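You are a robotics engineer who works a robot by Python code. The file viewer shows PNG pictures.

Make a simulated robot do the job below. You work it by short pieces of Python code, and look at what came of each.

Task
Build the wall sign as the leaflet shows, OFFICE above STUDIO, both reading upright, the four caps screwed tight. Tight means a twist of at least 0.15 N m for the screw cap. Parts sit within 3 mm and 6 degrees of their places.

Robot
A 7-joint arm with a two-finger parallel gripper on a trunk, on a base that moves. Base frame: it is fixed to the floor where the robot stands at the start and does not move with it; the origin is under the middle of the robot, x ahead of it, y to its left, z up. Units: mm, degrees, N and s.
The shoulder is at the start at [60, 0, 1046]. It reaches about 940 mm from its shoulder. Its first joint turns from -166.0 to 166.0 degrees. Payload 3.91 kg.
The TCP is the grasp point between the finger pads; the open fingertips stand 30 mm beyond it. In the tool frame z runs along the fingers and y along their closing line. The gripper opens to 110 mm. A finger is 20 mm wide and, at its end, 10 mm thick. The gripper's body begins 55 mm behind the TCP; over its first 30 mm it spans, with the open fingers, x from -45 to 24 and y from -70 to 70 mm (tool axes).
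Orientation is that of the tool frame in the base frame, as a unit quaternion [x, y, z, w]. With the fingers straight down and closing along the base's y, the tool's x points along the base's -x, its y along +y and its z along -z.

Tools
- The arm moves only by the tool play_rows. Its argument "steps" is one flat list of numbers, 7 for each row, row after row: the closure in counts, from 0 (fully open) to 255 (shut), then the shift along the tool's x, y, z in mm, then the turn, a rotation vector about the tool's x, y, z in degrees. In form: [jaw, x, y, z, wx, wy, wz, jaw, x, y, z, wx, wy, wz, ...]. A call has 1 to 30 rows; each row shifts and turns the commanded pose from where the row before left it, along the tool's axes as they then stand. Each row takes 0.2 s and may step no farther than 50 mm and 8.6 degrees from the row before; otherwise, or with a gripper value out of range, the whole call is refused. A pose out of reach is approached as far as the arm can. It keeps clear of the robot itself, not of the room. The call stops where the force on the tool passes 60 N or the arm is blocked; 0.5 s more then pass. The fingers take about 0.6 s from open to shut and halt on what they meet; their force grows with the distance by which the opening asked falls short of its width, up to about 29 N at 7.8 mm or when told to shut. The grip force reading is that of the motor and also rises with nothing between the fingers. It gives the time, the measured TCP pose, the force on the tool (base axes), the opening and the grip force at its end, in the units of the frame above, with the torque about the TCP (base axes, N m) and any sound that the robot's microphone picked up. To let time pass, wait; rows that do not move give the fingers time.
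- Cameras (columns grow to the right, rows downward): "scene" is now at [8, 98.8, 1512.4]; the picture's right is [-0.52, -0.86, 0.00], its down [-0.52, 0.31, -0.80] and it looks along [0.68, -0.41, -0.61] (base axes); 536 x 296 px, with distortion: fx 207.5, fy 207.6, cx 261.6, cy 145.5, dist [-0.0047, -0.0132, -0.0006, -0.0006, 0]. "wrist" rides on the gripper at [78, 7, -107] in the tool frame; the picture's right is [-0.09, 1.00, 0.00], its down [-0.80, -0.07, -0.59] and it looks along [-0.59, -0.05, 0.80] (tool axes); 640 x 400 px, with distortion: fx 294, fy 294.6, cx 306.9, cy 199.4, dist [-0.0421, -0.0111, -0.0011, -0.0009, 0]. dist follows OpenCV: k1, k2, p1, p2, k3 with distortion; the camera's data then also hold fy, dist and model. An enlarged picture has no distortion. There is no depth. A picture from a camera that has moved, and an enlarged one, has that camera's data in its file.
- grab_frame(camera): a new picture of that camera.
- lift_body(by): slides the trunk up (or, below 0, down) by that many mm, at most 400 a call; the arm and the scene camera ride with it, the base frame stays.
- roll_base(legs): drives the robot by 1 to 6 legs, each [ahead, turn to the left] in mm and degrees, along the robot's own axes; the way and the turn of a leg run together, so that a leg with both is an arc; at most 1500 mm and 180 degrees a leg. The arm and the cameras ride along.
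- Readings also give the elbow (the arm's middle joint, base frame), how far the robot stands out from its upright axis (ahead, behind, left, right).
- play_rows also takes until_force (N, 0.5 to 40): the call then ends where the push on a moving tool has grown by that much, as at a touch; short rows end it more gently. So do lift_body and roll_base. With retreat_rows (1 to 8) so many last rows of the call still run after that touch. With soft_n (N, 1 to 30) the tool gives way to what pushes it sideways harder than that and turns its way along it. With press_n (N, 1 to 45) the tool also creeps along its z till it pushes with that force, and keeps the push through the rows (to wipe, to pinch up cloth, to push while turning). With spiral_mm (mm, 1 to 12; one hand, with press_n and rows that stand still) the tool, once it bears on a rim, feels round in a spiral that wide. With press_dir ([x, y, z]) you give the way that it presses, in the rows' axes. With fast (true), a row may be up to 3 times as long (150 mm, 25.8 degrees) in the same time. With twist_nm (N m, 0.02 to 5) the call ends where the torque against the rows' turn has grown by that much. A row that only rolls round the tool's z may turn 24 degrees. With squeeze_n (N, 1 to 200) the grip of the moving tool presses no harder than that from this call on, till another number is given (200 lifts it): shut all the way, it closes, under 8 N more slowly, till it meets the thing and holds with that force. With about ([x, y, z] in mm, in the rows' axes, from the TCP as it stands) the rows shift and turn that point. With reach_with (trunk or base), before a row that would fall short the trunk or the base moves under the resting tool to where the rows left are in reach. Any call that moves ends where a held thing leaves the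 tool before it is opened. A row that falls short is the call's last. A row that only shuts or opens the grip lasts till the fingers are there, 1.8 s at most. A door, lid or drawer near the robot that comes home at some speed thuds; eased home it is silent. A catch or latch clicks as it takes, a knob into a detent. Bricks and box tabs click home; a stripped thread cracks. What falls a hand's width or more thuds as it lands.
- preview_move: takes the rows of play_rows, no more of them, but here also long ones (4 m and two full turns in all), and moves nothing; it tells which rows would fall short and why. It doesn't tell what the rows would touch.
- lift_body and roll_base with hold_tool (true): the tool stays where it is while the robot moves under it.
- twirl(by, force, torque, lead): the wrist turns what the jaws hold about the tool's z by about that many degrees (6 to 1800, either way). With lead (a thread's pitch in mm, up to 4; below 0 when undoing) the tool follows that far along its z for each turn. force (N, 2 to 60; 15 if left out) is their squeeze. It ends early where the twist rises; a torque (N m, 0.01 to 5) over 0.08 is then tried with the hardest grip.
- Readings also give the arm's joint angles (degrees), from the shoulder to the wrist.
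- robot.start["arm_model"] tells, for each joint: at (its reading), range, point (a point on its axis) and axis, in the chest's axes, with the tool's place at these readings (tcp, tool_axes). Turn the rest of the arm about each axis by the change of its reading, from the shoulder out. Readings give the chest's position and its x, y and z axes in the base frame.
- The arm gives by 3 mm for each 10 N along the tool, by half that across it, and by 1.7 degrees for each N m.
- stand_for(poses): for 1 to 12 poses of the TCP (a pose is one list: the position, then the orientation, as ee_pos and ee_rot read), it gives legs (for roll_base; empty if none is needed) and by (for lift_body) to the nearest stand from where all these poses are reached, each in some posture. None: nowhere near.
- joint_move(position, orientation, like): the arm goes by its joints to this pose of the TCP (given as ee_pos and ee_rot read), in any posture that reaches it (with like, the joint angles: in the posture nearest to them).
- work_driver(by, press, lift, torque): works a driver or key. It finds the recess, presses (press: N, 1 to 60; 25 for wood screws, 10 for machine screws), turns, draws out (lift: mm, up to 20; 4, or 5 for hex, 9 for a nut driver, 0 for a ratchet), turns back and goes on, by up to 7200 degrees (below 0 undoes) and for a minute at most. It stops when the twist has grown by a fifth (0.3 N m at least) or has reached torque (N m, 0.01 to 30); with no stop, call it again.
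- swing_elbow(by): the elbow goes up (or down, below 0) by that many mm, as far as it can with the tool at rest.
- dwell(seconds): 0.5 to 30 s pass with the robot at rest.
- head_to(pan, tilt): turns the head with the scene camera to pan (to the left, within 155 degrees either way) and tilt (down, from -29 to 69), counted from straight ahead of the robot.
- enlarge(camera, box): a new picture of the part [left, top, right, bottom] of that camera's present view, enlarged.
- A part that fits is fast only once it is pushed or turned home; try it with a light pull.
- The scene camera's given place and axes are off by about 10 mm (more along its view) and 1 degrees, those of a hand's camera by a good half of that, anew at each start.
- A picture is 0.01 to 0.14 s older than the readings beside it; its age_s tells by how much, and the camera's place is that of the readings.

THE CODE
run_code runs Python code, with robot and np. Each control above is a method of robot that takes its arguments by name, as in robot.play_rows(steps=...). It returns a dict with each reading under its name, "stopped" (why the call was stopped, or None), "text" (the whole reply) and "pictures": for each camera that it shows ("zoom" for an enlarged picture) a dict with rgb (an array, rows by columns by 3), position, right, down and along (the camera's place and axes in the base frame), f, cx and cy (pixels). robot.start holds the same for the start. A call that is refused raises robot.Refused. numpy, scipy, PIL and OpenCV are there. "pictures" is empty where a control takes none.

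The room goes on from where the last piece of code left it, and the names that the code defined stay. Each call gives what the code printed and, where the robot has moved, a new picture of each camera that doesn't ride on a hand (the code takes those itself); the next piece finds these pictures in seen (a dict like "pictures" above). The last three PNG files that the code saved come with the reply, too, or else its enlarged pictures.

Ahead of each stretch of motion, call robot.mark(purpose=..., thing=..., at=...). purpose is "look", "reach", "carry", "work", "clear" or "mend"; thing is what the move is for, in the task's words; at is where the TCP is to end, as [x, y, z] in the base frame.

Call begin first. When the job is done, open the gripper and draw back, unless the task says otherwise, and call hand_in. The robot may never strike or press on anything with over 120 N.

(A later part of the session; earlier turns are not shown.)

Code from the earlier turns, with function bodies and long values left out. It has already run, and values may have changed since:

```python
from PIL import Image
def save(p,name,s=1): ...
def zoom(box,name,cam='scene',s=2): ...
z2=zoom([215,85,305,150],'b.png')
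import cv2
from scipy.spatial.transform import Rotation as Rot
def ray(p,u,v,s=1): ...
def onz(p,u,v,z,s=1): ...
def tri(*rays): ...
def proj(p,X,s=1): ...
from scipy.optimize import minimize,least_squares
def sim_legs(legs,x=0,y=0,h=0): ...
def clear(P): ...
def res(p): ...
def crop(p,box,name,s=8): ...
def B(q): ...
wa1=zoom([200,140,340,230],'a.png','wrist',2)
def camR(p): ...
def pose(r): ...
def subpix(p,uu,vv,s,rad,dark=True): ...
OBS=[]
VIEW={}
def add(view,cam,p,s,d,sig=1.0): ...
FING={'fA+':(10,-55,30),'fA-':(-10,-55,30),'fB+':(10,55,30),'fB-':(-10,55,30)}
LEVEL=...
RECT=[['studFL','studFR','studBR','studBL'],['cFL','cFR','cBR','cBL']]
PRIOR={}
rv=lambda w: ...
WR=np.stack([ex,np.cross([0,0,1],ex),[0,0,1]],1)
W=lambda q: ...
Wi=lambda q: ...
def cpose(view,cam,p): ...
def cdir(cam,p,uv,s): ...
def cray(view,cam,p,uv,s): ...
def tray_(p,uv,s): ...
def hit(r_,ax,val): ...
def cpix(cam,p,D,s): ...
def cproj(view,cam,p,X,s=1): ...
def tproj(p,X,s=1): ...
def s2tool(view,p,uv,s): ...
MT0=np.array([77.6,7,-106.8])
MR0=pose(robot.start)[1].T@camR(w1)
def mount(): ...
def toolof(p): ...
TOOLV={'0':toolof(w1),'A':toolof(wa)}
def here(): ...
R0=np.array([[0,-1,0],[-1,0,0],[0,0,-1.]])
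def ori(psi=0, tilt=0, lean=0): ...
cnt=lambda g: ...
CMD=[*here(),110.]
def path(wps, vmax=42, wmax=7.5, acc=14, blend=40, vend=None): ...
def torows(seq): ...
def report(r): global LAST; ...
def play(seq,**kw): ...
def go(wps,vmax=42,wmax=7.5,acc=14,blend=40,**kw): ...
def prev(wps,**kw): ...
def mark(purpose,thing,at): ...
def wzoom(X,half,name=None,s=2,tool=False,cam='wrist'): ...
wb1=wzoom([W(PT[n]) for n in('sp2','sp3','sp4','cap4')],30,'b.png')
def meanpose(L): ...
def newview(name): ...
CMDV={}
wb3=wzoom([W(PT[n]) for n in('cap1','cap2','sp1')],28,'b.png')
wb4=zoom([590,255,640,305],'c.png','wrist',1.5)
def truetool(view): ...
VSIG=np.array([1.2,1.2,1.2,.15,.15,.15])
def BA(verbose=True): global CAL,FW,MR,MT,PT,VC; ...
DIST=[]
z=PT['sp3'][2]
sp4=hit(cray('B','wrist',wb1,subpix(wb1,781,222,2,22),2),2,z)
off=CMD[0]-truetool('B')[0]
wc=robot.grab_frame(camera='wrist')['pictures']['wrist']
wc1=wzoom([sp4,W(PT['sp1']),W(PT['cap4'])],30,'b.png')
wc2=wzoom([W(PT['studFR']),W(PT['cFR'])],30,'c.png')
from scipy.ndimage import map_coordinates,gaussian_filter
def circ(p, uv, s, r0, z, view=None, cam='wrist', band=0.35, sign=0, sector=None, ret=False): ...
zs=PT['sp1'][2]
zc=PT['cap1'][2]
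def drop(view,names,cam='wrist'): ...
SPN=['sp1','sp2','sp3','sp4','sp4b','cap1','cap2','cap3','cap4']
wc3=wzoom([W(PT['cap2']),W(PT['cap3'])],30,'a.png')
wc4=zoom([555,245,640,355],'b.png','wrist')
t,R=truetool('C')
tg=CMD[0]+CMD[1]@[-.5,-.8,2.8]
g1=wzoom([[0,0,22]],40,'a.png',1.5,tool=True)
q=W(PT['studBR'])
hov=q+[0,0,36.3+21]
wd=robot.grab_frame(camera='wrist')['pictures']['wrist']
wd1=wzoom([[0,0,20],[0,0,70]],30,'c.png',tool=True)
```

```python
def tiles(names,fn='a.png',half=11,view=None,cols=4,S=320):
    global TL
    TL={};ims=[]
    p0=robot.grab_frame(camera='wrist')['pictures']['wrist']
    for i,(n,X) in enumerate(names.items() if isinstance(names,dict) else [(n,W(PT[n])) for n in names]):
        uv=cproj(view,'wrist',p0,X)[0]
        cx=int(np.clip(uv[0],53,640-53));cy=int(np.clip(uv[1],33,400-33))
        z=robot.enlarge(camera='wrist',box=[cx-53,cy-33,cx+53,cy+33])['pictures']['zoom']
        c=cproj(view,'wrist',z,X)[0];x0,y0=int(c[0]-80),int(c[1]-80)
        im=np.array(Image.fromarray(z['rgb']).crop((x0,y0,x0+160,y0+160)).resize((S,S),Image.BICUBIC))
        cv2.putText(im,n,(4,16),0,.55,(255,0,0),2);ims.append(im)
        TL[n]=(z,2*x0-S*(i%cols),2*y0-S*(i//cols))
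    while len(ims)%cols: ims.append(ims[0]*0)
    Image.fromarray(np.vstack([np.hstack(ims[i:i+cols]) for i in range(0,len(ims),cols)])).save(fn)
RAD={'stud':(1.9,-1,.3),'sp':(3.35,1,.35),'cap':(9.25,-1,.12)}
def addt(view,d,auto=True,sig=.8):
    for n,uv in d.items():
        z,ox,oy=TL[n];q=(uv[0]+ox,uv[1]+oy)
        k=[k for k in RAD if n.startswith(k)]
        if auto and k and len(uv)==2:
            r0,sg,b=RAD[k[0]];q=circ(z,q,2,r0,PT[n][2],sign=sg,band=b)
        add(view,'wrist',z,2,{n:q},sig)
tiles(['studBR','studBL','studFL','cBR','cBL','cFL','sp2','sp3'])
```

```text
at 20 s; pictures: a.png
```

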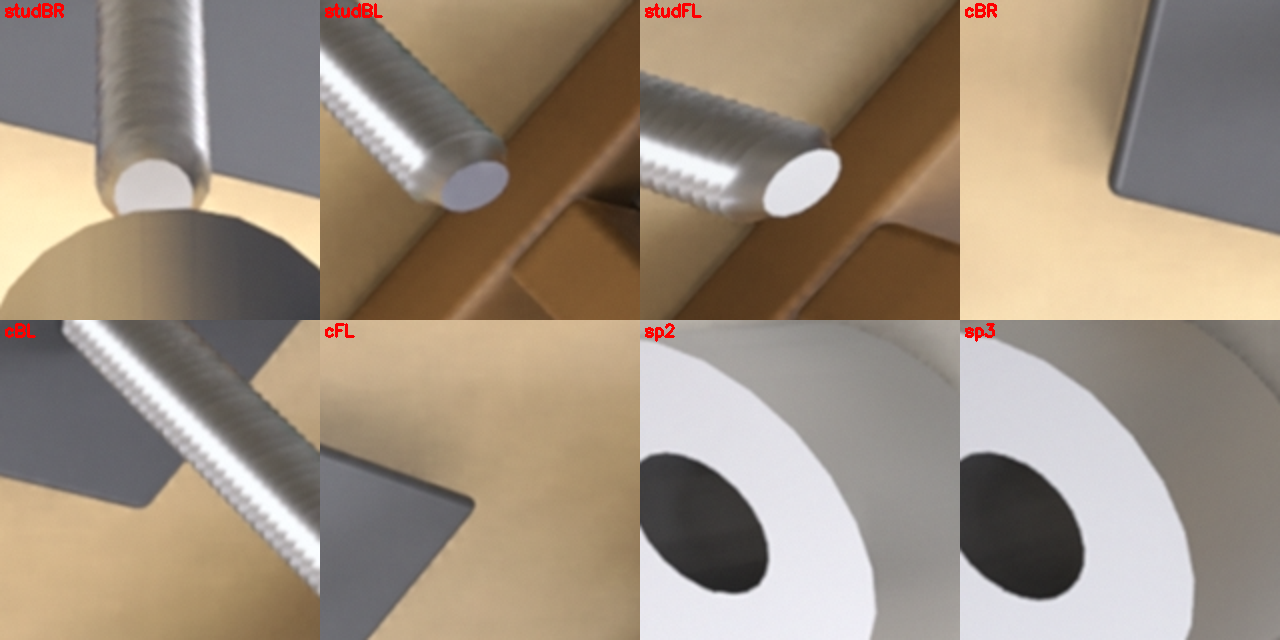

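```python
addt('D',{'studBR':(154,194,0),'studBL':(476,186,0),'studFL':(801.5,183,0),'cBR':(1114,194),'cBL':(146,509),'cFL':(477,506)})
BA(2)
t,R=truetool('D');print('true',t,'cmd',CMD[0],Rot.from_matrix(R@CMD[1].T).as_rotvec(degrees=True))
print('stud in tool',R.T@(W(PT['studBR'])-t))
for zt in (20,22,24):
    uv,c,rr=circ(wd1,(648,557),2,3.35,t[2]-zt,view='D',sign=1,ret=True);ct=R.T@(c-t);print(zt,ct)
    a=hit(tray_(wd1,(646,438),2),2,zt);b=hit(tray_(wd1,(642,330),2),0,a[0]);print('front edge',a,b)
for n,uv in(('sp2',(699,523)),('sp3',(1013,526))):
    z,ox,oy=TL[n];print(n,hit(cray('D','wrist',z,(uv[0]+ox,uv[1]+oy),2),2,PT[n][2]),W(PT[n]))
tc,Rc=truetool('C');print('spacer in tool at C',Rc.T@(W(PT['sp4b'])-tc))
```

```text
cal {'scene': array([  3.08,  -8.29, -13.91,  -0.27,   0.47,  -0.89,  -0.15]), 'wrist': array([-2.57, -3.69, -2.29, -0.3 ,  0.48,  0.23, -0.01])} 
sd [2.91 2.75 4.56 0.19 0.22 0.19 0.38 0.47 0.5  0.86 0.13 0.15 0.14 0.33] odo [-1.85 -0.7   0.02] fw [-0.53  0.01] cost 19.389008133285 90
mount [  82.14    4.82 -106.45]
cBL [-96.51  56.89 882.29] [1.35 1.48 1.39]
cBR [ 92.85  56.64 882.28] [0.79 1.11 1.38]
cFL [-96.66 -52.32 882.31] [1.37 1.24 1.38]
cFR [ 92.73 -52.56 882.29] [0.74 0.85 1.38]
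cap1 [369.75  -1.26 894.98] [1.21 0.98 1.35]
cap2 [324.67 -39.16 894.88] [1.01 0.86 1.35]
cap3 [270.57   9.74 894.92] [0.89 0.92 1.35]
cap4 [241.11 -61.65 894.92] [0.75 0.76 1.35]
corner [ 402.77 -106.83  875.5 ] [1.32 1.07 1.59]
oBL [-19.63 184.46 892.28] [1.42 2.08 1.79]
oFL [-17.94 151.56 892.32] [1.36 1.93 1.76]
oFR [106.31 158.17 891.63] [1.22 1.73 1.72]
sp1 [284.23 -33.73 896.89] [0.89 0.83 1.35]
sp2 [227.13  12.81 896.91] [0.78 0.92 1.36]
sp3 [195.56  13.49 896.91] [0.73 0.94 1.36]
sp4 [210.76 -24.25 896.91] [0.74 0.86 1.36]
sp4b [202.57 -53.25 896.87] [0.7  0.78 1.36]
studBL [-81.79  42.26 917.14] [1.26 1.41 1.29]
studBR [ 78.45  42.05 917.15] [0.78 1.09 1.29]
studFL [-81.9  -37.7  917.19] [1.27 1.23 1.29]
studFR [ 78.33 -37.91 917.2 ] [0.75 0.89 1.28]
('0', 'scene') [0.31 0.22 0.2 ] [ 0.08 -0.05 -0.  ]
('A', 'scene') [-0.14  0.32 -0.  ] [ 0.03  0.05 -0.  ]
('0', 'wrist') [-0.07 -0.03 -0.06] [-0.02  0.01 -0.01]
('A', 'wrist') [-0.13  0.01 -0.76] [ 0.04 -0.01 -0.01]
('B', 'wrist') [ 0.24  0.18 -0.4 ] [-0.08  0.04  0.05]
('C', 'wrist') [ 0.04 -0.15  1.85] [ 0.01  0.01 -0.07]
('D', 'wrist') [-0.25 -0.56 -0.5 ] [0.02 0.03 0.04]
true [ 78.14  40.9  973.93] cmd [ 78.55  41.4  973.99] [ 0.03  0.16 -0.14]
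stud in tool [-0.9  -0.82 56.78]
  circ [648 557] [648.   558.56] r 3.51 mad 0.02 [ 78.26  40.5  953.93]
20 [ 0.44 -0.02 20.  ]
front edge [ 9.51  0.6  20.  ] [ 9.51  0.53 34.77]
  circ [648 557] [647.99 558.56] r 3.56 mad 0.02 [ 77.89  41.74 951.93]
22 [-0.85 -0.1  22.  ]
front edge [ 8.36  0.53 22.  ] [ 8.36  0.46 37.  ]
  circ [648 557] [648.   558.57] r 3.62 mad 0.02 [ 77.51  42.99 949.93]
24 [-2.15 -0.18 24.  ]
front edge [ 7.21  0.46 24.  ] [ 7.21  0.4  39.24]
sp2 [232.09  15.22 896.91] [227.13  12.81 896.91]
sp3 [200.46  15.74 896.91] [195.56  13.49 896.91]
spacer in tool at C [-0.68 -1.03 23.01]
at 20 s; pictures: none, as the robot has not moved
```

```python
def settool():
    VC['T','wrist']=(Wi(R0@MT),WR@R0@MR)
def tcirc(p,uv,s,r0,zt,**kw):
    settool();uv,c,rr=circ(p,uv,s,r0,-zt,view='T',ret=True,**kw);return R0.T@c,rr
for p,uv,s in((wc1,(1112,492),2),(g1,(481,309),1.5),(wd1,(648,557),2)):
    print(p['f'],tcirc(p,uv,s,3.4,23,sign=1),tcirc(p,uv,s,9,23,band=.12))
print(circ(wb1,(781,222),2,9,PT['sp1'][2],view='B',band=.1))
print(circ(wb3,(1031,284),2,9,PT['sp1'][2],view='B',band=.1))
print(circ(wa1,(874,521),2,9,PT['sp1'][2],view='A',band=.1))
print(tproj(wd1,[[9.5,-8.25,30],[9.5,8.25,30]],2),hit(tray_(wd1,(503,375),2),2,30),hit(tray_(wd1,(767,353),2),2,30))
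```

```text
circ [1112  492] [1112.03  492.63] r 3.43 mad 0.02 [  1.06   0.61 -23.  ]
  circ [1112  492] [1112.03  492.52] r 8.97 mad 0.02 [  1.06   0.6  -23.  ]
822.4 (array([-0.61, -1.06, 23.  ]), np.float64(3.4270632444565536)) (array([-0.6 , -1.06, 23.  ]), np.float64(8.972379664623015))
  circ [481 309] [480.24 310.19] r 3.59 mad 0.02 [  0.12   1.49 -23.  ]
  circ [481 309] [480.05 310.41] r 9.27 mad 0.06 [  0.14   1.51 -23.  ]
1456.9 (array([-1.49, -0.12, 23.  ]), np.float64(3.588302361098061)) (array([-1.51, -0.14, 23.  ]), np.float64(9.273817500043883))
  circ [648 557] [647.98 558.58] r 3.59 mad 0.02 [  0.14   1.5  -23.  ]
  circ [648 557] [648.   558.79] r 9.27 mad 0.07 [  0.14   1.52 -23.  ]
1141.8 (array([-1.5 , -0.14, 23.  ]), np.float64(3.5862704365766027)) (array([-1.52, -0.14, 23.  ]), np.float64(9.270769622470509))
  circ [781 222] [780.4 222.1] r 8.97 mad 0.03 [202.53 -53.23 896.89]
(np.float64(780.4020095587988), np.float64(222.1049031421412))
  circ [1031  284] [1030.24  284.44] r 8.99 mad 0.03 [284.22 -33.7  896.89]
(np.float64(1030.2353131075731), np.float64(284.4365397790087))
  circ [874 521] [874.44 521.16] r 9.00 mad 0.05 [210.67 -24.26 896.89]
(np.float64(874.4426904552242), np.float64(521.1567841553709))
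[[512.54 373.9 ]
 [758.04 353.77]] [ 9.48 -8.9  30.  ] [ 9.51  8.85 30.  ]
at 20 s; pictures: none, as the robot has not moved
```

```python
def warp(p,q):
    s=q['f']/p['f'];M=np.array([[s,0,q['cx']-s*p['cx']],[0,s,q['cy']-s*p['cy']]])
    return cv2.warpAffine(p['rgb'],M,(q['rgb'].shape[1],q['rgb'].shape[0]),flags=cv2.INTER_CUBIC)
Image.fromarray(np.vstack([np.hstack([warp(wc1,g1),g1['rgb']]),np.hstack([warp(wc,g1),warp(wd,g1)])])).save('a.png')
a=hit(tray_(wc1,(1112,408),2),2,23);b=hit(tray_(wc1,(1112,327),2),0,a[0]);print('front edge',a,b)
```

```text
front edge [ 8.38 -0.28 23.  ] [ 8.38 -0.13 38.81]
at 20 s; pictures: a.png
```

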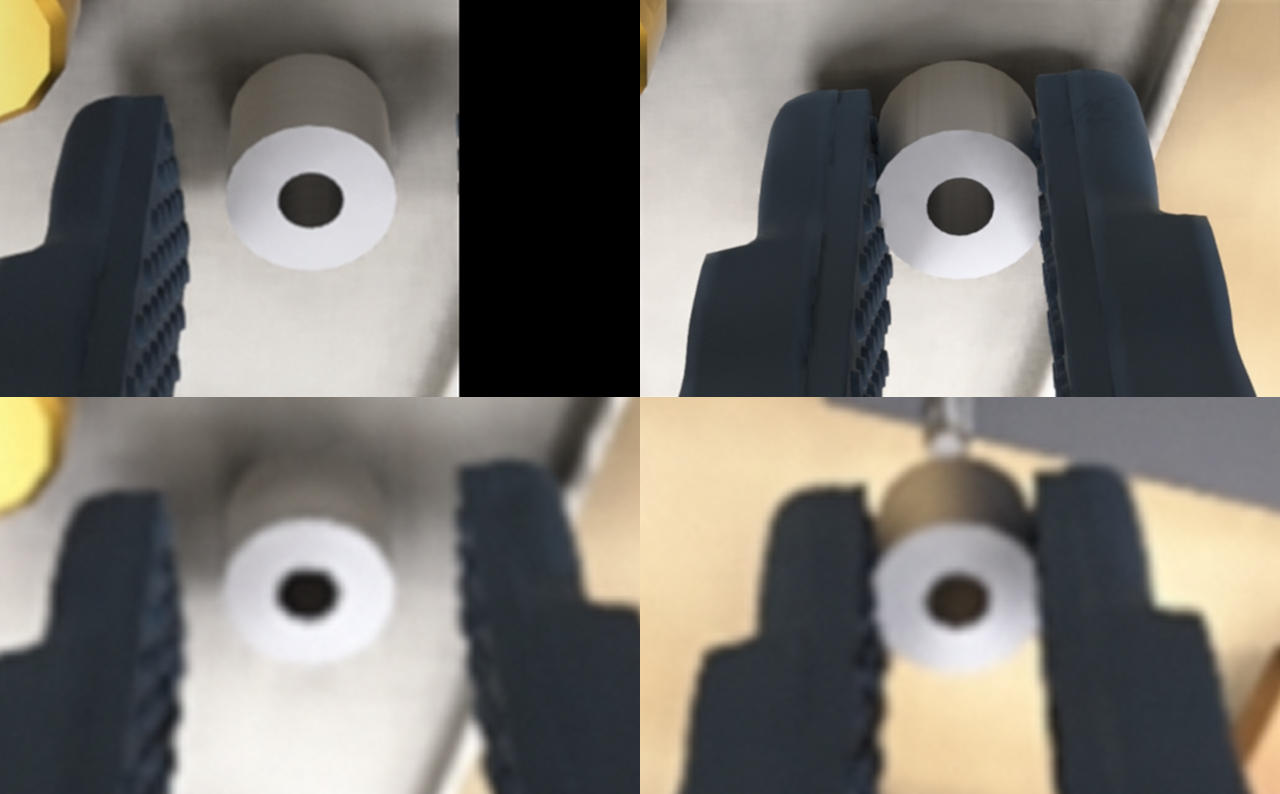

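```python
import time
z,ox,oy=TL['studBR'];print(hit(tray_(z,(154+ox,194+oy),2),2,56.8),hit(tray_(wd1,(632.5,321),2),2,56.8),z['age_s'],wd1['age_s'])
def edgefit(p,model,x0,sig,bands=(10,6,3,3),fn=None,prj=None,S=2):
    # model(x)->list of (points Nx3, sign); fits x to image edges
    prj=prj or (lambda X:tproj(p,X))
    g=gaussian_filter(p['rgb'].astype(float),(.7,.7,0));x=np.array(x0,float)
    for b in bands:
        E=[];Nn=[]
        for X,sg in model(x):
            q=prj(X);tn=np.gradient(q,axis=0);tn/=np.linalg.norm(tn,axis=1)[:,None];n=np.c_[tn[:,1],-tn[:,0]]
            d=np.linspace(-b,b,int(b*10)+1);Q=q[:,None]+n[:,None]*d[None,:,None]
            I=np.stack([map_coordinates(g[...,k],[Q[...,1],Q[...,0]],order=1,mode='nearest') for k in range(3)],-1)
            dI=gaussian_filter(np.gradient(I,axis=1),(0,2,0));m=np.linalg.norm(dI,axis=2) if sg==0 else sg*dI.sum(2)
            E.append(Q[np.arange(len(q)),m.argmax(1)]);Nn.append(n)
        E=np.vstack(E);Nn=np.vstack(Nn)
        f=least_squares(lambda x:np.r_[((prj(np.vstack([a for a,b_ in model(x)]))-E)*Nn).sum(1),(x-x0)/sig],x,loss='cauchy',f_scale=1.);x=f.x
    if fn:
        im=cv2.resize(p['rgb'],None,fx=S,fy=S,interpolation=cv2.INTER_CUBIC)
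        for q in prj(np.vstack([a for a,b_ in model(x)])): cv2.circle(im,tuple(int(round(k)) for k in (q+.5)*S-.5),1,(255,0,0),-1)
        Image.fromarray(im).save(fn)
    print('  edgefit',x,'mad %.2f'%np.median(np.abs(f.fun)));return x
def arc(r,z,a0,a1,n=30): a=np.radians(np.linspace(a0,a1,n));return np.c_[r*np.cos(a),r*np.sin(a),z+0*a]
def m_spacer(x):
    R=rv([0,x[3],0]);T=lambda P:P@R.T+x[:3]
    return [(T(arc(x[4],0,0,355,60)),0),(T(arc(8.98,0,-60,60)),0),(T(arc(8.98,0,125,235)),0),(T(arc(8.98,15.9,-60,60)),0)]
edgefit(wc1,m_spacer,[-.6,-1,23,0,3.45],np.array([5,5,5,5,.05]))
g2=wzoom([[0,0,25]],33,None,tool=True)
for p in(g1,wd1,g2): hs=edgefit(p,m_spacer,[.4,0,20,0,3.46],np.array([5,5,5,5,.005]),fn='a.png')
```

```text
[-0.9  -0.82 56.8 ] [-0.96 -0.82 56.8 ] 0.112 0.112
  edgefit [-0.55 -1.06 22.91  0.1   3.43] mad 0.00
  edgefit [ 0.29 -0.03 20.24 -1.69  3.46] mad 0.20
  edgefit [ 0.25 -0.04 20.3  -1.79  3.46] mad 0.20
  edgefit [ 0.12 -0.06 20.51 -1.68  3.5 ] mad 0.20
at 20 s; pictures: a.png
```

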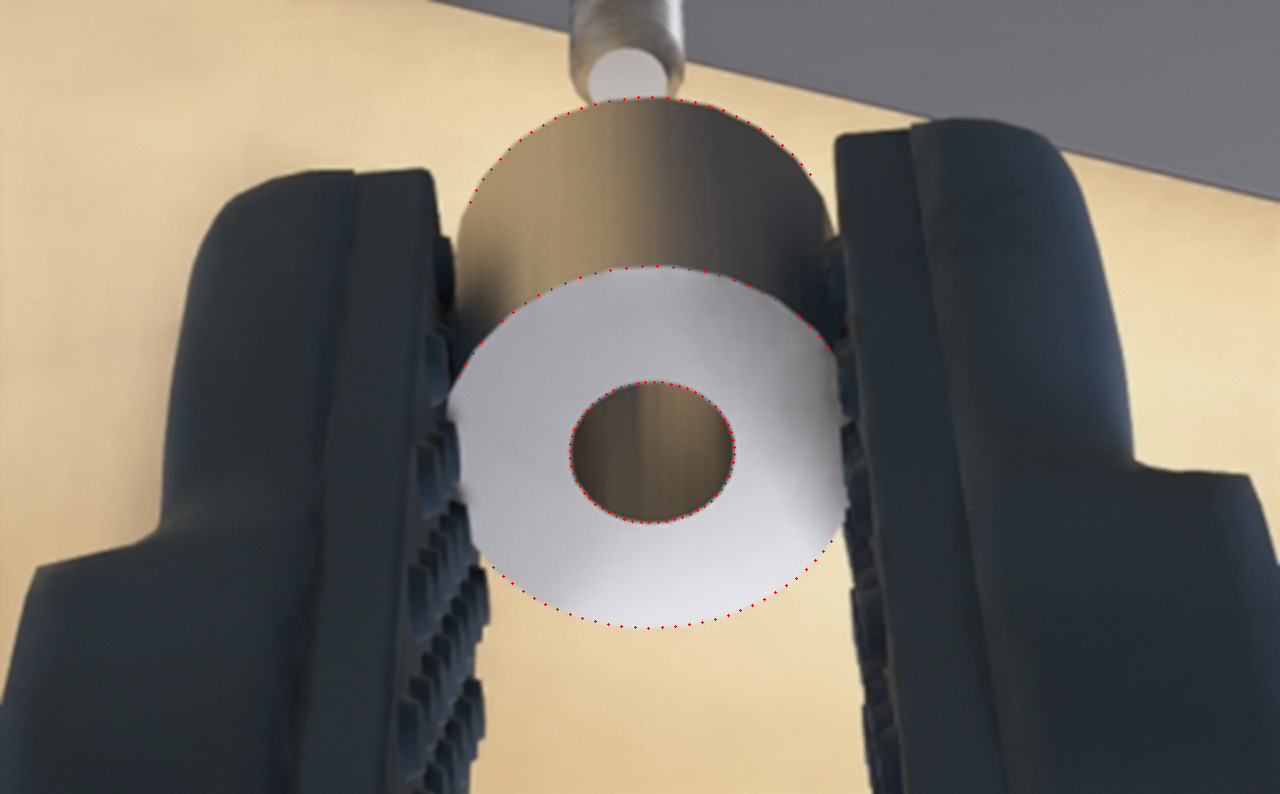

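```python
def rel(d): return CMD[0]+CMD[1]@np.array(d,float)
r=go([(rel([-.75,-.8,12]),CMD[1],0,4),(rel([-.9,-.8,55.5]),CMD[1],0)],vmax=5,acc=4,until_force=5)
```

```text
t 23.4 at [ 79.28  42.51 919.87] ee [ 77.57  42.34 921.8 ] err [ 0.28 -0.01  1.38] [-0.    0.21 -0.13] 
  F [-0.16 -0.15  0.9 ] T [-0.03 -0.04 -0.03] gap 16.5 grip 14.6 J [-11.6, 37.8, -36.5, 102.5, 29.0, 49.5, -59.1] elb [ -90.22 -190.11 1328.1 ] chest 1047.0
   None ["joints allow a turn about the tool's z of: [260.0, -180.0]"]
at 23 s; pictures: scene
```

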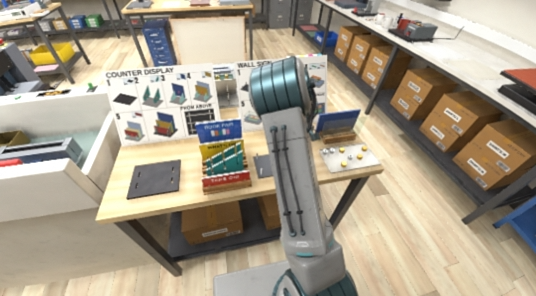

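```python
e0=wzoom([[0,0,20]],60,'a.png',1.5,tool=True)
ZS=896.9
sp2=np.array([232.1,15.2,ZS]);Rg=ori(0,12);GS=np.array([-1,0,22.])
mark('clear','spacer',CMD[0]+[0,0,45])
play([(CMD[0],CMD[1],22)])
tg=sp2-Rg@GS
mark('reach','spacer',tg)
r=go([(CMD[0]+[0,0,58],CMD[1],22,24),(tg+[0,0,50],Rg,22,30),(tg+[0,0,18],Rg,22)],acc=12)
time.sleep(.4)
def findspacer(est,fn='b.png'):
    t,R=CMD[0],CMD[1];c=R.T@(est-t);dn=R.T@[0,0,-1];tl=np.degrees(np.arctan2(dn[0],dn[2]))
    p=wzoom([c],45,None,tool=True)
    uv=tproj(p,c)[0];g=gaussian_filter(p['rgb'].mean(2),1)
    k=p['f']/np.linalg.norm(c-MT);Y,X=np.mgrid[-int(8*k):int(8*k)+1,-int(8*k):int(8*k)+1];rr=np.hypot(X,Y/.85)/k
    T=np.where(rr<3,-1/(rr<3).sum(),0)+np.where((rr>4)&(rr<7.5),1/((rr>4)&(rr<7.5)).sum(),0)
    m=cv2.filter2D(g,-1,T);Y,X=np.mgrid[:g.shape[0],:g.shape[1]];m[np.hypot(X-uv[0],Y-uv[1])>10*k]=-1e9
    yy,xx=np.unravel_index(m.argmax(),m.shape)
    o,d=tray_(p,(xx,yy),1);c0=o+d*((c-o)@dn)/(d@dn)
    x=edgefit(p,m_spacer,[*c0,tl,3.46],np.array([5,5,5,3,.02]),fn=fn,S=1.5)
    print('expected',c,'level ray',c0,'tilt',tl);return x
x=findspacer(sp2)
we=robot.grab_frame(camera='wrist')['pictures']['wrist'];save(we,'c.png',2)
```

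```text
t 24.0 at [ 77.27  44.02 919.28] ee [ 78.87  42.85 918.9 ] err [-1.73  1.51  0.78] [ 0.09  0.18 -0.07] 
  F [-0.6  -0.08  0.  ] T [-0.01 -0.    0.  ] gap 22.7 grip 0.0 J [-11.6, 37.9, -36.5, 102.6, 29.0, 49.3, -59.2] elb [ -90.22 -190.11 1328.1 ] chest 1046.9
   None ['mean force: [-0.21, -0.23, 0.71]', "joints allow a turn about the tool's z of: [260.0, -180.0]"]
t 26.3 at [233.39   9.84 937.41] ee [230.95  10.41 937.2 ] err [1.29 0.19 1.2 ] [0.27 0.11 0.12] 
  F [ 0.31  1.04 -0.6 ] T [-0.02  0.03  0.06] gap 22.7 grip 0.0 J [7.5, 36.3, -36.7, 102.4, 42.1, 44.9, -67.5] elb [  -4.5  -204.11 1335.3 ] chest 1046.7
   None ["joints allow a turn about the tool's z of: [260.0, -190.0]"]
  edgefit [ 3.22 -0.3  39.11 12.43  3.45] mad 0.19
expected [ 2.74 -0.   39.61] level ray [ 2.99 -0.18 39.56] tilt 11.999999999999996
at 26 s; pictures: scene, a.png, b.png, c.png
```

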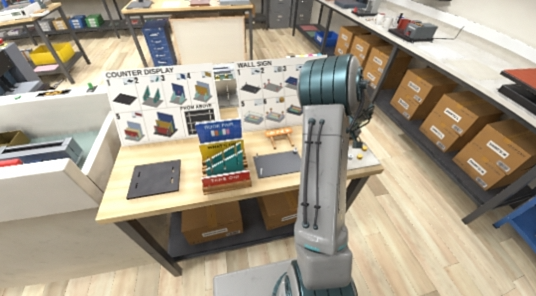

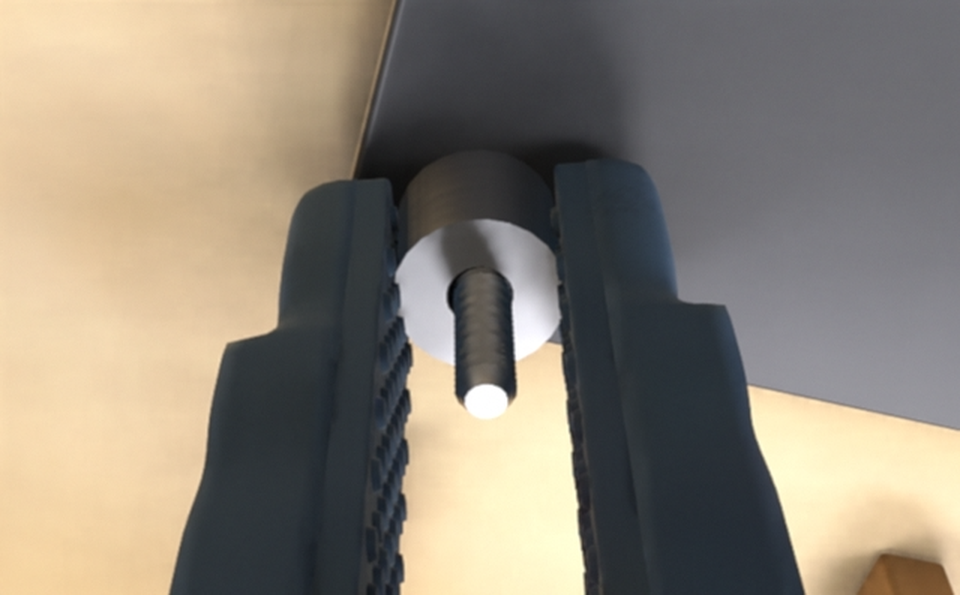

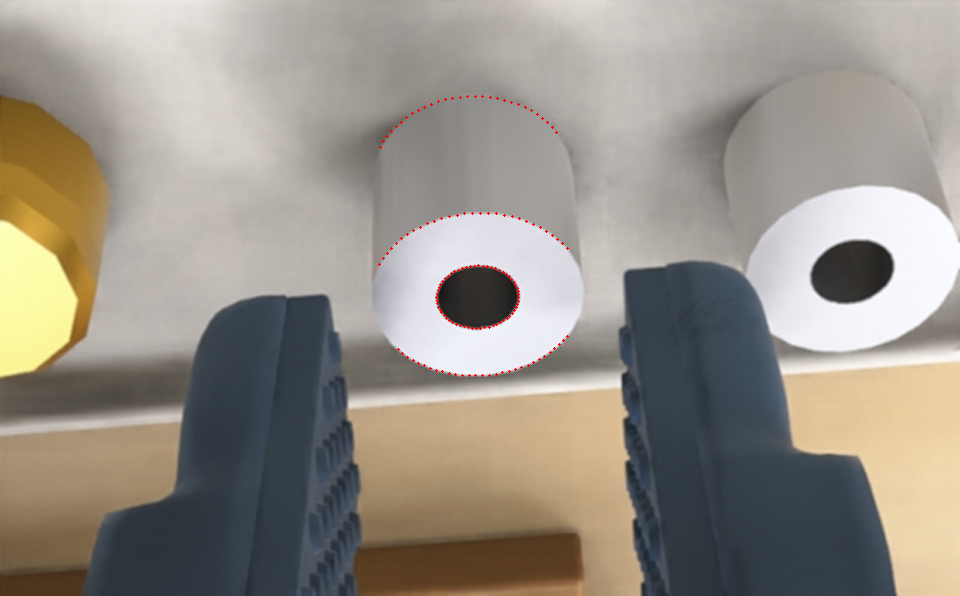

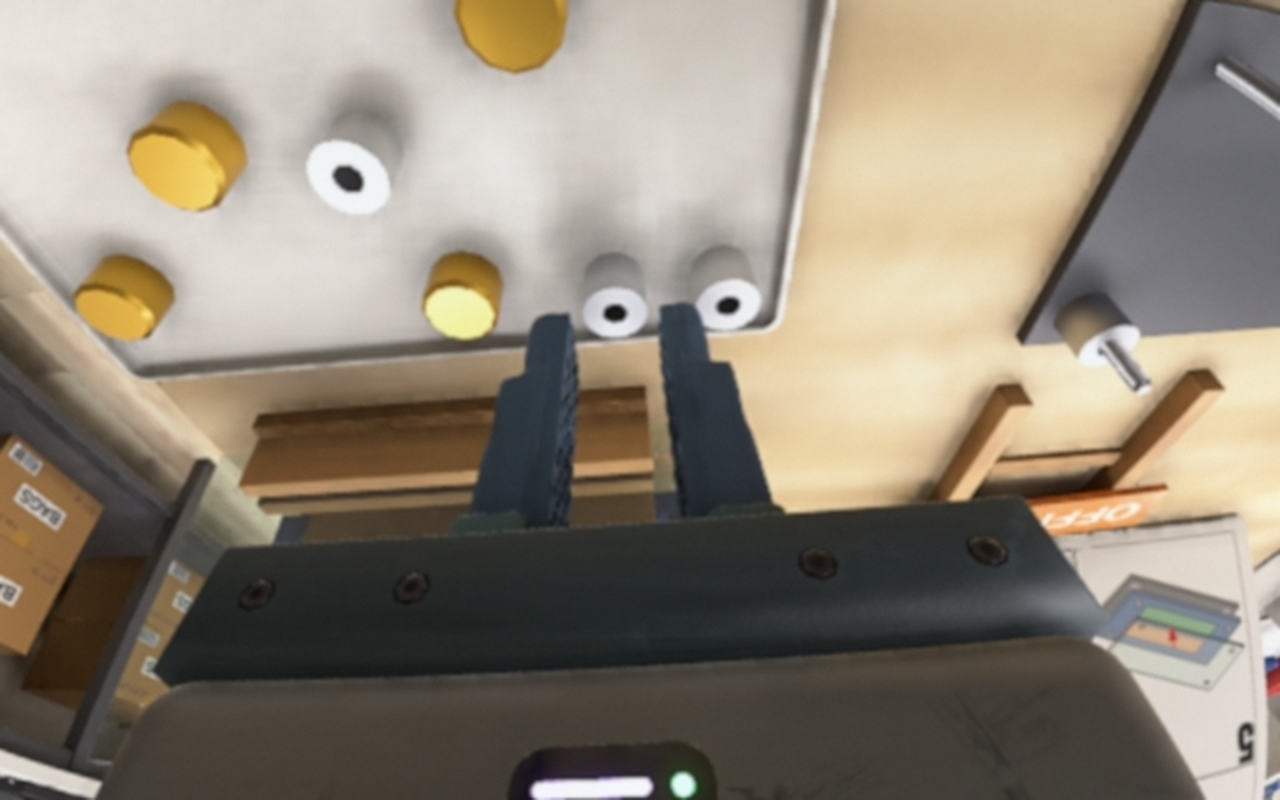

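```python
def newview(name):
    p=robot.grab_frame(camera='wrist')['pictures']['wrist'];c=(Wi(CMD[0]),WR@CMD[1])
    t=meanpose([toolof(p),pose(LAST),c,c,c,c])[0];R=meanpose([toolof(p),pose(LAST),c])[1]
    TOOLV[name]=(t,R);VIEW[name,'wrist']=(t+R@MT0,R@MR0);VC[name,'wrist']=(t+R@MT,R@MR);CMDV[name]=(CMD[0].copy(),CMD[1].copy(),toolof(p),pose(LAST))
newview('E')
TRAY={n:hit(cray('E','wrist',we,uv,2),2,z) for n,uv,z in[('sp1',(348,178),ZS),('sp3',(728,305),ZS),('cap3',(460,312),894.9),('cap2',(173,170),894.9),('cap1',(112,312),894.9)]}
for n,q in TRAY.items(): print(n,q,q-W(PT[n]))
tg=rel(x[:3]-GS+[0,-.5,0])
r=go([(tg+[0,0,9],Rg,22,3),(tg,Rg,22)],acc=8)
r=play([(tg,Rg,0)],squeeze_n=15)
Rl=ori(90,12);q=W(PT['studBL']);hov=q+[0,0,16+17]-Rl@GS
mark('carry','spacer',hov-[0,0,52])
r=go([(tg+[0,0,66],Rg,0,40),(hov+[0,0,14],Rl,0,14),(hov,Rl,0)],acc=12)
time.sleep(.4);newview('F')
wf=robot.grab_frame(camera='wrist')['pictures']['wrist'];save(wf,'b.png',2)
g2=wzoom([[0,0,27]],36,None,tool=True);hs=edgefit(g2,m_spacer,[*GS,12,3.48],np.array([5,5,5,5,.02]),fn='a.png',S=1.5)
tiles(['studBL','studFL','cBL','cFL'],'c.png',view='F')
```

```text
sp1 [289.82 -31.45 896.9 ] [5.59 2.29 0.01]
sp3 [200.92  15.52 896.9 ] [ 5.36  2.03 -0.01]
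cap3 [276.07  11.78 894.9 ] [ 5.5   2.04 -0.02]
cap2 [330.43 -37.41 894.9 ] [5.76 1.75 0.02]
cap1 [374.95   0.25 894.9 ] [ 5.21  1.51 -0.08]
t 27.1 at [232.77   9.09 919.42] ee [232.31  10.42 918.5 ] err [-0.13  0.01  0.83] [0.15 0.08 0.19] 
  F [-0.22  0.04  0.3 ] T [ 0.02 -0.02  0.02] gap 22.7 grip 0.1 J [8.6, 37.6, -35.2, 103.2, 43.5, 42.9, -69.1] elb [   0.93 -198.34 1326.6 ] chest 1046.7
   None ["joints allow a turn about the tool's z of: [260.0, -190.0]"]
t 27.7 at [232.22   9.26 919.46] ee [232.1    9.41 920.4 ] err [-0.68  0.18  0.87] [0.18 0.08 0.18] 
  F [0.86 0.27 0.7 ] T [-0.01  0.03 -0.01] gap 17.3 grip 13.7 J [8.6, 37.6, -35.2, 103.2, 43.5, 42.9, -69.0] elb [   2.93 -199.39 1330.5 ] chest 1046.7
   None ['mean force: [0.17, -0.21, -0.05]', "joints allow a turn about the tool's z of: [260.0, -190.0]"]
t 31.6 at [-75.85  41.63 971.09] ee [-76.2   41.48 972.8 ] err [ 0.39 -0.63 -0.36] [0.08 0.07 0.06] 
  F [0.04 0.22 0.1 ] T [0.02 0.02 0.  ] gap 17.1 grip 13.9 J [-10.6, 26.8, -16.8, 104.6, 24.6, 53.3, -110.8] elb [ -87.24 -242.49 1371.3 ] chest 1046.9
   None ["joints allow a turn about the tool's z of: [310.0, -130.0]"]
  edgefit [-1.6  -0.04 22.34 12.37  3.47] mad 0.20
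at 32 s; pictures: scene, b.png, a.png, c.png
```

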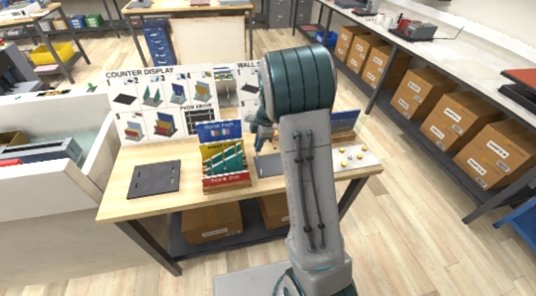

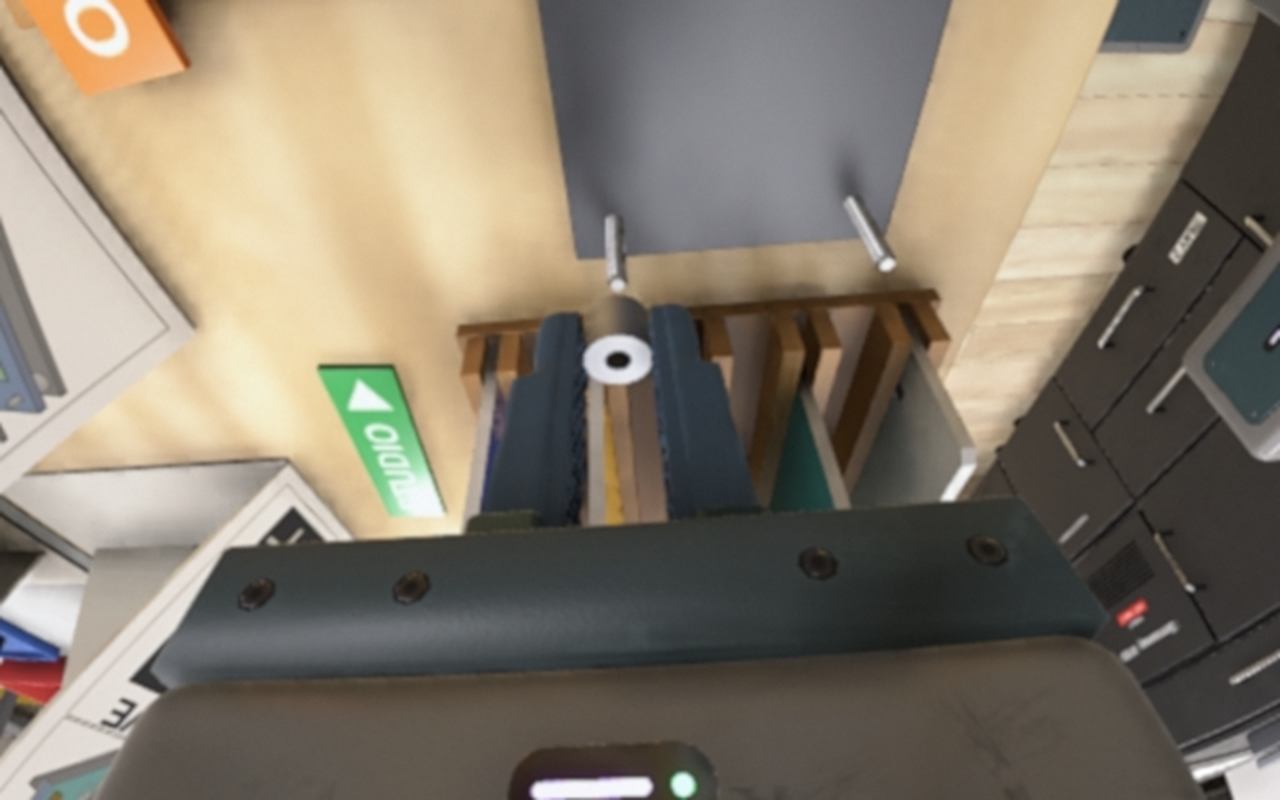

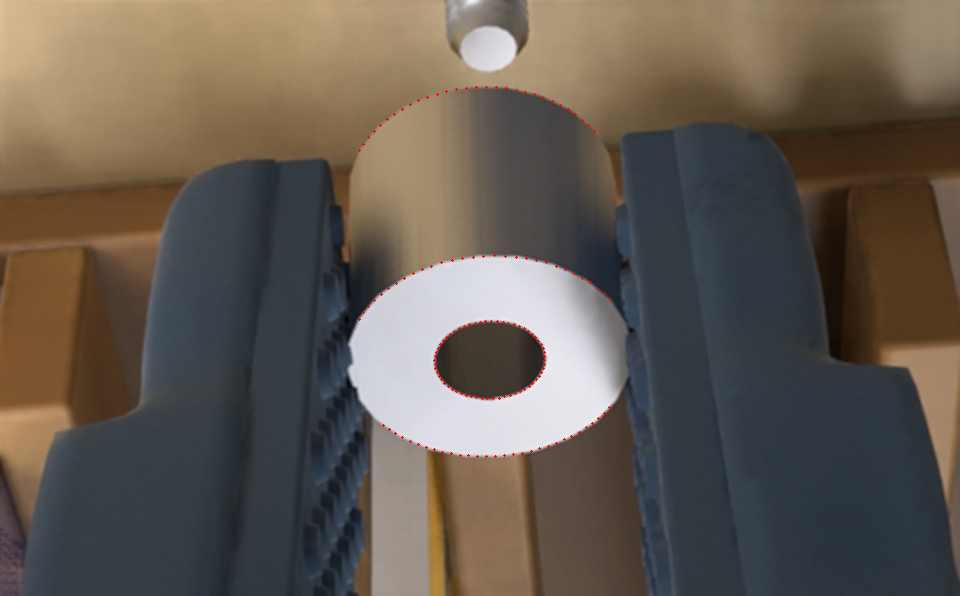

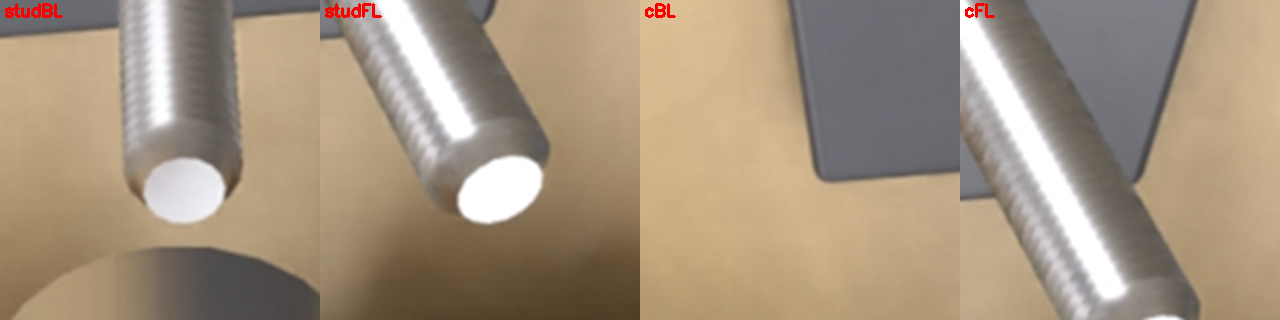

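```python
addt('F',{'studBL':(184,190),'studFL':(500,189),'cBL':(817,182),'cFL':(1143,186)})
BA(False)
def aim(view,stud,hs):
    t,R=truetool(view);b=hs[:3]+rv([0,hs[3],0])@[0,0,16];d=W(PT[stud])-(t+R@b)
    print('true-cmd',t-CMD[0],Rot.from_matrix(R@CMD[1].T).as_rotvec(degrees=True),'bore to stud',d);return d
d=aim('F','studBL',hs);print(CAL,MT)
wf3=zoom([140,170,260,270],'a.png','wrist')
sf=zoom([235,95,305,165],'b.png')
```

```text
circ [664 432] [663.93 432.26] r 2.02 mad 0.02 [-82.97  40.88 917.14]
  circ [648 433] [647.69 433.43] r 2.04 mad 0.02 [-83.05 -39.19 917.19]
true-cmd [ 0.74  0.18 -0.65] [ 0.14 -0.03  0.04] bore to stud [ -0.45  -0.75 -15.84]
{'scene': array([  3.42,  -8.24, -14.12,  -0.26,   0.44,  -0.93,  -0.14]), 'wrist': array([-2.61, -3.68, -2.45, -0.3 ,  0.49,  0.17,  0.01])} [  82.23    4.79 -106.59]
at 32 s; pictures: a.png, b.png
```

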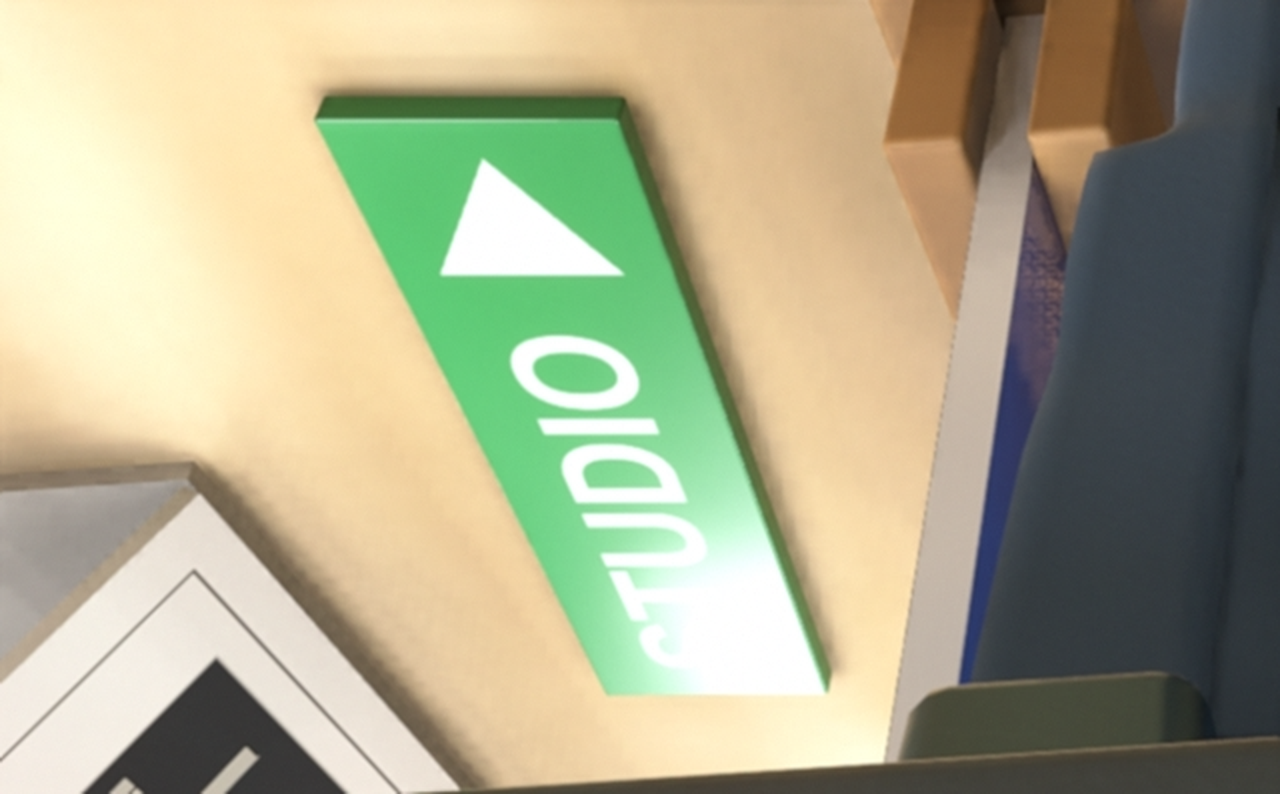

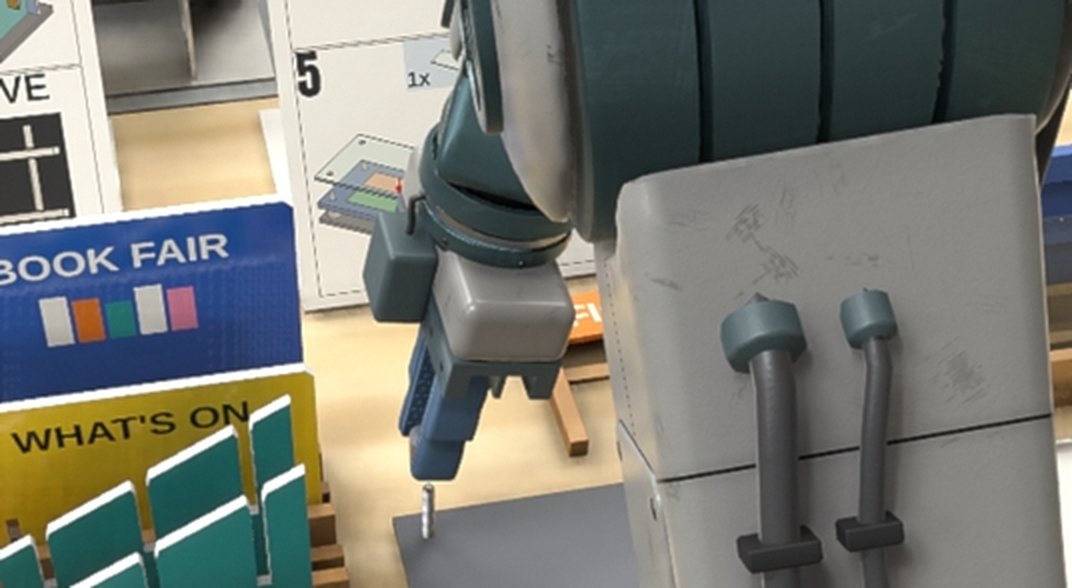

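```python
add('F','wrist',wf3,2,{'gBR':(314,120),'gFR':(620,120),'gFL':(828,694),'gBL':(607,695)},1)
add('0','scene',z2,2,{'gFL':(572,217),'gBL':(614,215),'gBR':(642,301),'gFR':(595,304)},1)
add('B','wrist',wb4,1.5,{'gBR':(746,350)},2)
LEVEL.append(['gFL','gFR','gBR','gBL']);RECT.append(['gFL','gFR','gBR','gBL'])
def slide(d):
    p,R=CMD[0].copy(),CMD[1]
    return go([(p+[d[0],d[1],d[2]+7],R,0,3),(p+[d[0],d[1],d[2]-35.2],R,0)],vmax=5,acc=4,until_force=5)
r=slide(d)
e0=wzoom([[0,0,20]],60,'a.png',1.5,tool=True)
assert CMD[0][2]<924
mark('clear','spacer',CMD[0]+[0,0,45])
play([(CMD[0],CMD[1],25)])
tg=TRAY['sp1']-Rg@GS
mark('reach','spacer',tg)
r=go([(CMD[0]+[0,0,64],CMD[1],25,30),(tg+[0,0,58],Rg,25,40),(tg+[0,0,18],Rg,25)],acc=12)
time.sleep(.4);x=findspacer(TRAY['sp1'])
```

```text
t 34.3 at [-75.59  42.   921.37] ee [-77.57  41.16 922.5 ] err [1.1  0.49 0.96] [ 0.04  0.05 -0.02] 
  F [-0.01 -0.63 -0.3 ] T [0.01 0.   0.01] gap 17.1 grip 13.3 J [-8.8, 31.2, -14.4, 106.9, 27.1, 46.9, -113.8] elb [ -86.42 -222.55 1352.4 ] chest 1046.8
   None ["joints allow a turn about the tool's z of: [320.0, -130.0]"]
t 35.1 at [-75.79  42.05 921.25] ee [-77.82  41.29 922.3 ] err [0.9  0.54 0.84] [ 0.05  0.04 -0.02] 
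  F [-0.32 -0.31 -0.6 ] T [ 0.01 -0.02  0.01] gap 27.1 grip 0.1 J [-8.9, 31.2, -14.4, 106.9, 27.1, 46.9, -113.7] elb [ -86.1  -217.52 1351.6 ] chest 1046.8
   None ['mean force: [0.0, 0.13, -0.48]', "joints allow a turn about the tool's z of: [320.0, -130.0]"]
t 39.1 at [290.32 -37.24 937.66] ee [290.64 -37.11 937.5 ] err [ 0.5  -0.24  1.45] [-0.12  0.    0.24] 
  F [ 0.4  -0.61 -0.3 ] T [-0.01 -0.01 -0.01] gap 24.2 grip 0.0 J [14.9, 36.7, -38.1, 102.1, 43.0, 47.3, -76.4] elb [  27.74 -214.2  1333.9 ] chest 1046.2
   None ["joints allow a turn about the tool's z of: [260.0, -180.0]"]
  edgefit [ 1.64  0.57 41.15 11.87  3.46] mad 0.19
expected [ 2.74 -0.   39.61] level ray [ 2.58  0.66 39.64] tilt 11.999999999999996
at 39 s; pictures: scene, a.png, b.png
```

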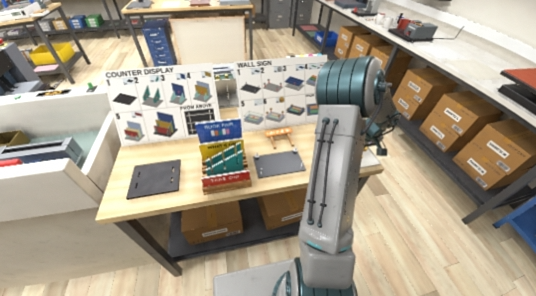

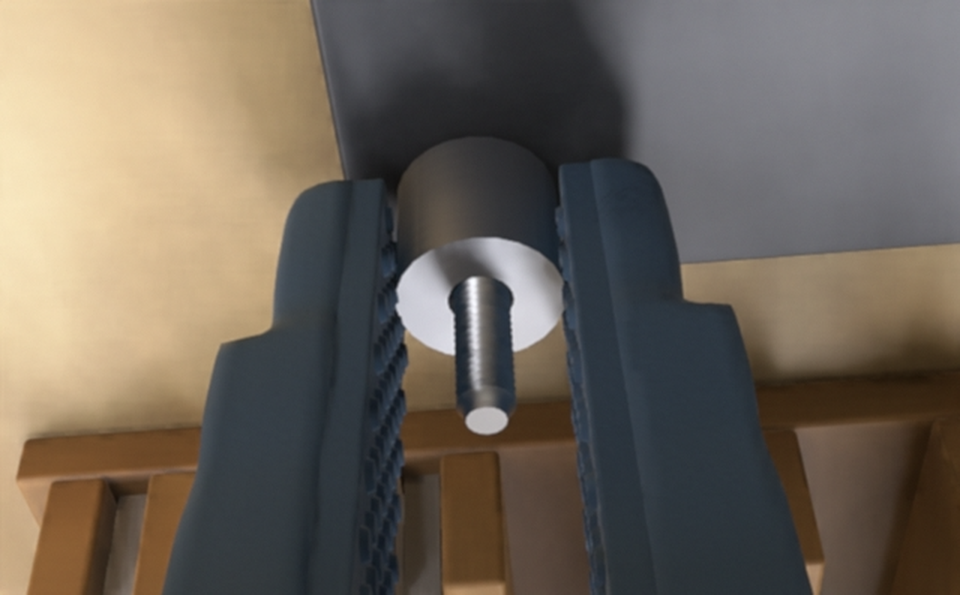

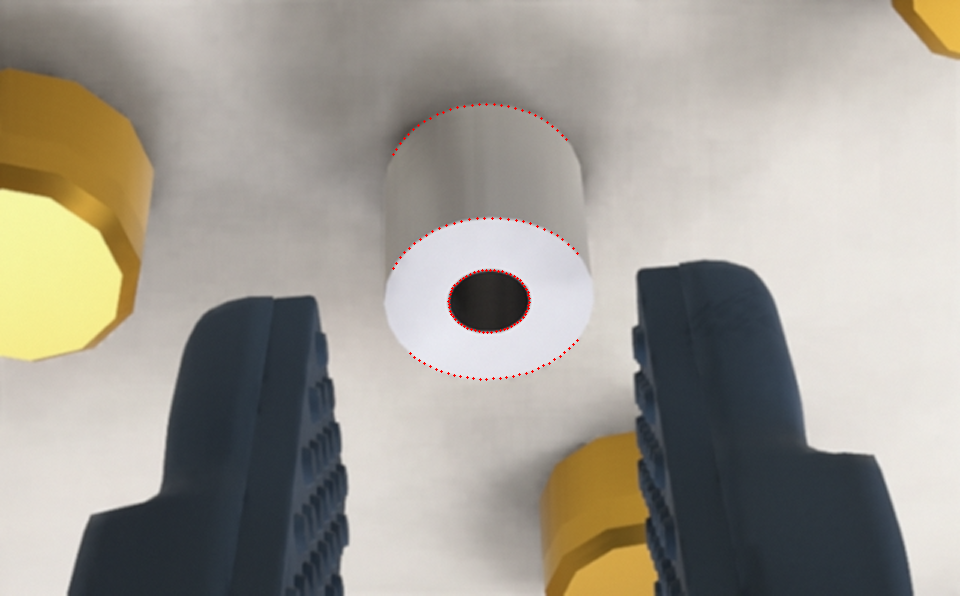

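```python
tg=rel(x[:3]-GS)
r=go([(tg+[0,0,9],Rg,25,3),(tg,Rg,25)],acc=8)
r=play([(tg,Rg,0)],squeeze_n=15)
q=W(PT['studFL']);hov=q+[0,0,16+17]-Rl@GS
mark('carry','spacer',hov-[0,0,52])
r=go([(tg+[0,0,66],Rg,0,40),(hov+[0,0,14],Rl,0,14),(hov,Rl,0)],acc=12)
time.sleep(.4);newview('G')
wg=robot.grab_frame(camera='wrist')['pictures']['wrist'];save(wg,'b.png',2)
g2=wzoom([[0,0,27]],36,None,tool=True);hs=edgefit(g2,m_spacer,[*GS,12,3.48],np.array([5,5,5,5,.02]),fn='a.png',S=1.5)
tiles(['studBL','studFL','cBL','cFL'],'c.png',view='G')
```

```text
t 40.2 at [289.1  -35.75 917.77] ee [289.22 -36.61 918.7 ] err [-0.15 -0.14  0.84] [-0.25 -0.2   0.34] 
  F [ 0.17 -1.21  0.1 ] T [ 0.01 -0.01  0.01] gap 24.2 grip 0.0 J [15.9, 38.3, -36.4, 102.8, 44.6, 45.1, -77.8] elb [  34.17 -205.91 1324.  ] chest 1046.2
   None ["joints allow a turn about the tool's z of: [260.0, -180.0]"]
t 41.1 at [289.25 -35.59 917.57] ee [289.36 -36.36 918.5 ] err [0.   0.01 0.64] [-0.25 -0.2   0.34] 
  F [ 0.32 -0.01  0.6 ] T [ 0.02 -0.   -0.01] gap 16.0 grip 13.8 J [15.9, 38.4, -36.4, 102.7, 44.7, 45.1, -77.8] elb [  34.17 -205.91 1324.  ] chest 1046.2
   None ['mean force: [0.14, 0.18, 0.06]', "joints allow a turn about the tool's z of: [260.0, -180.0]"]
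t 44.9 at [-77.58 -37.9  971.64] ee [-77.64 -38.14 972.1 ] err [-1.05  0.16 -0.12] [0.08 0.21 0.12] 
  F [-0.77  0.81 -0.6 ] T [ 0.02 -0.02  0.01] gap 15.9 grip 14.6 J [-12.2, 16.8, -17.6, 120.3, 23.6, 47.3, -112.3] elb [ -80.45 -307.5  1402.  ] chest 1046.7
   None ["joints allow a turn about the tool's z of: [320.0, -70.0]"]
  edgefit [-0.49 -0.06 19.95 12.04  3.48] mad 0.19
at 45 s; pictures: scene, b.png, a.png, c.png
```

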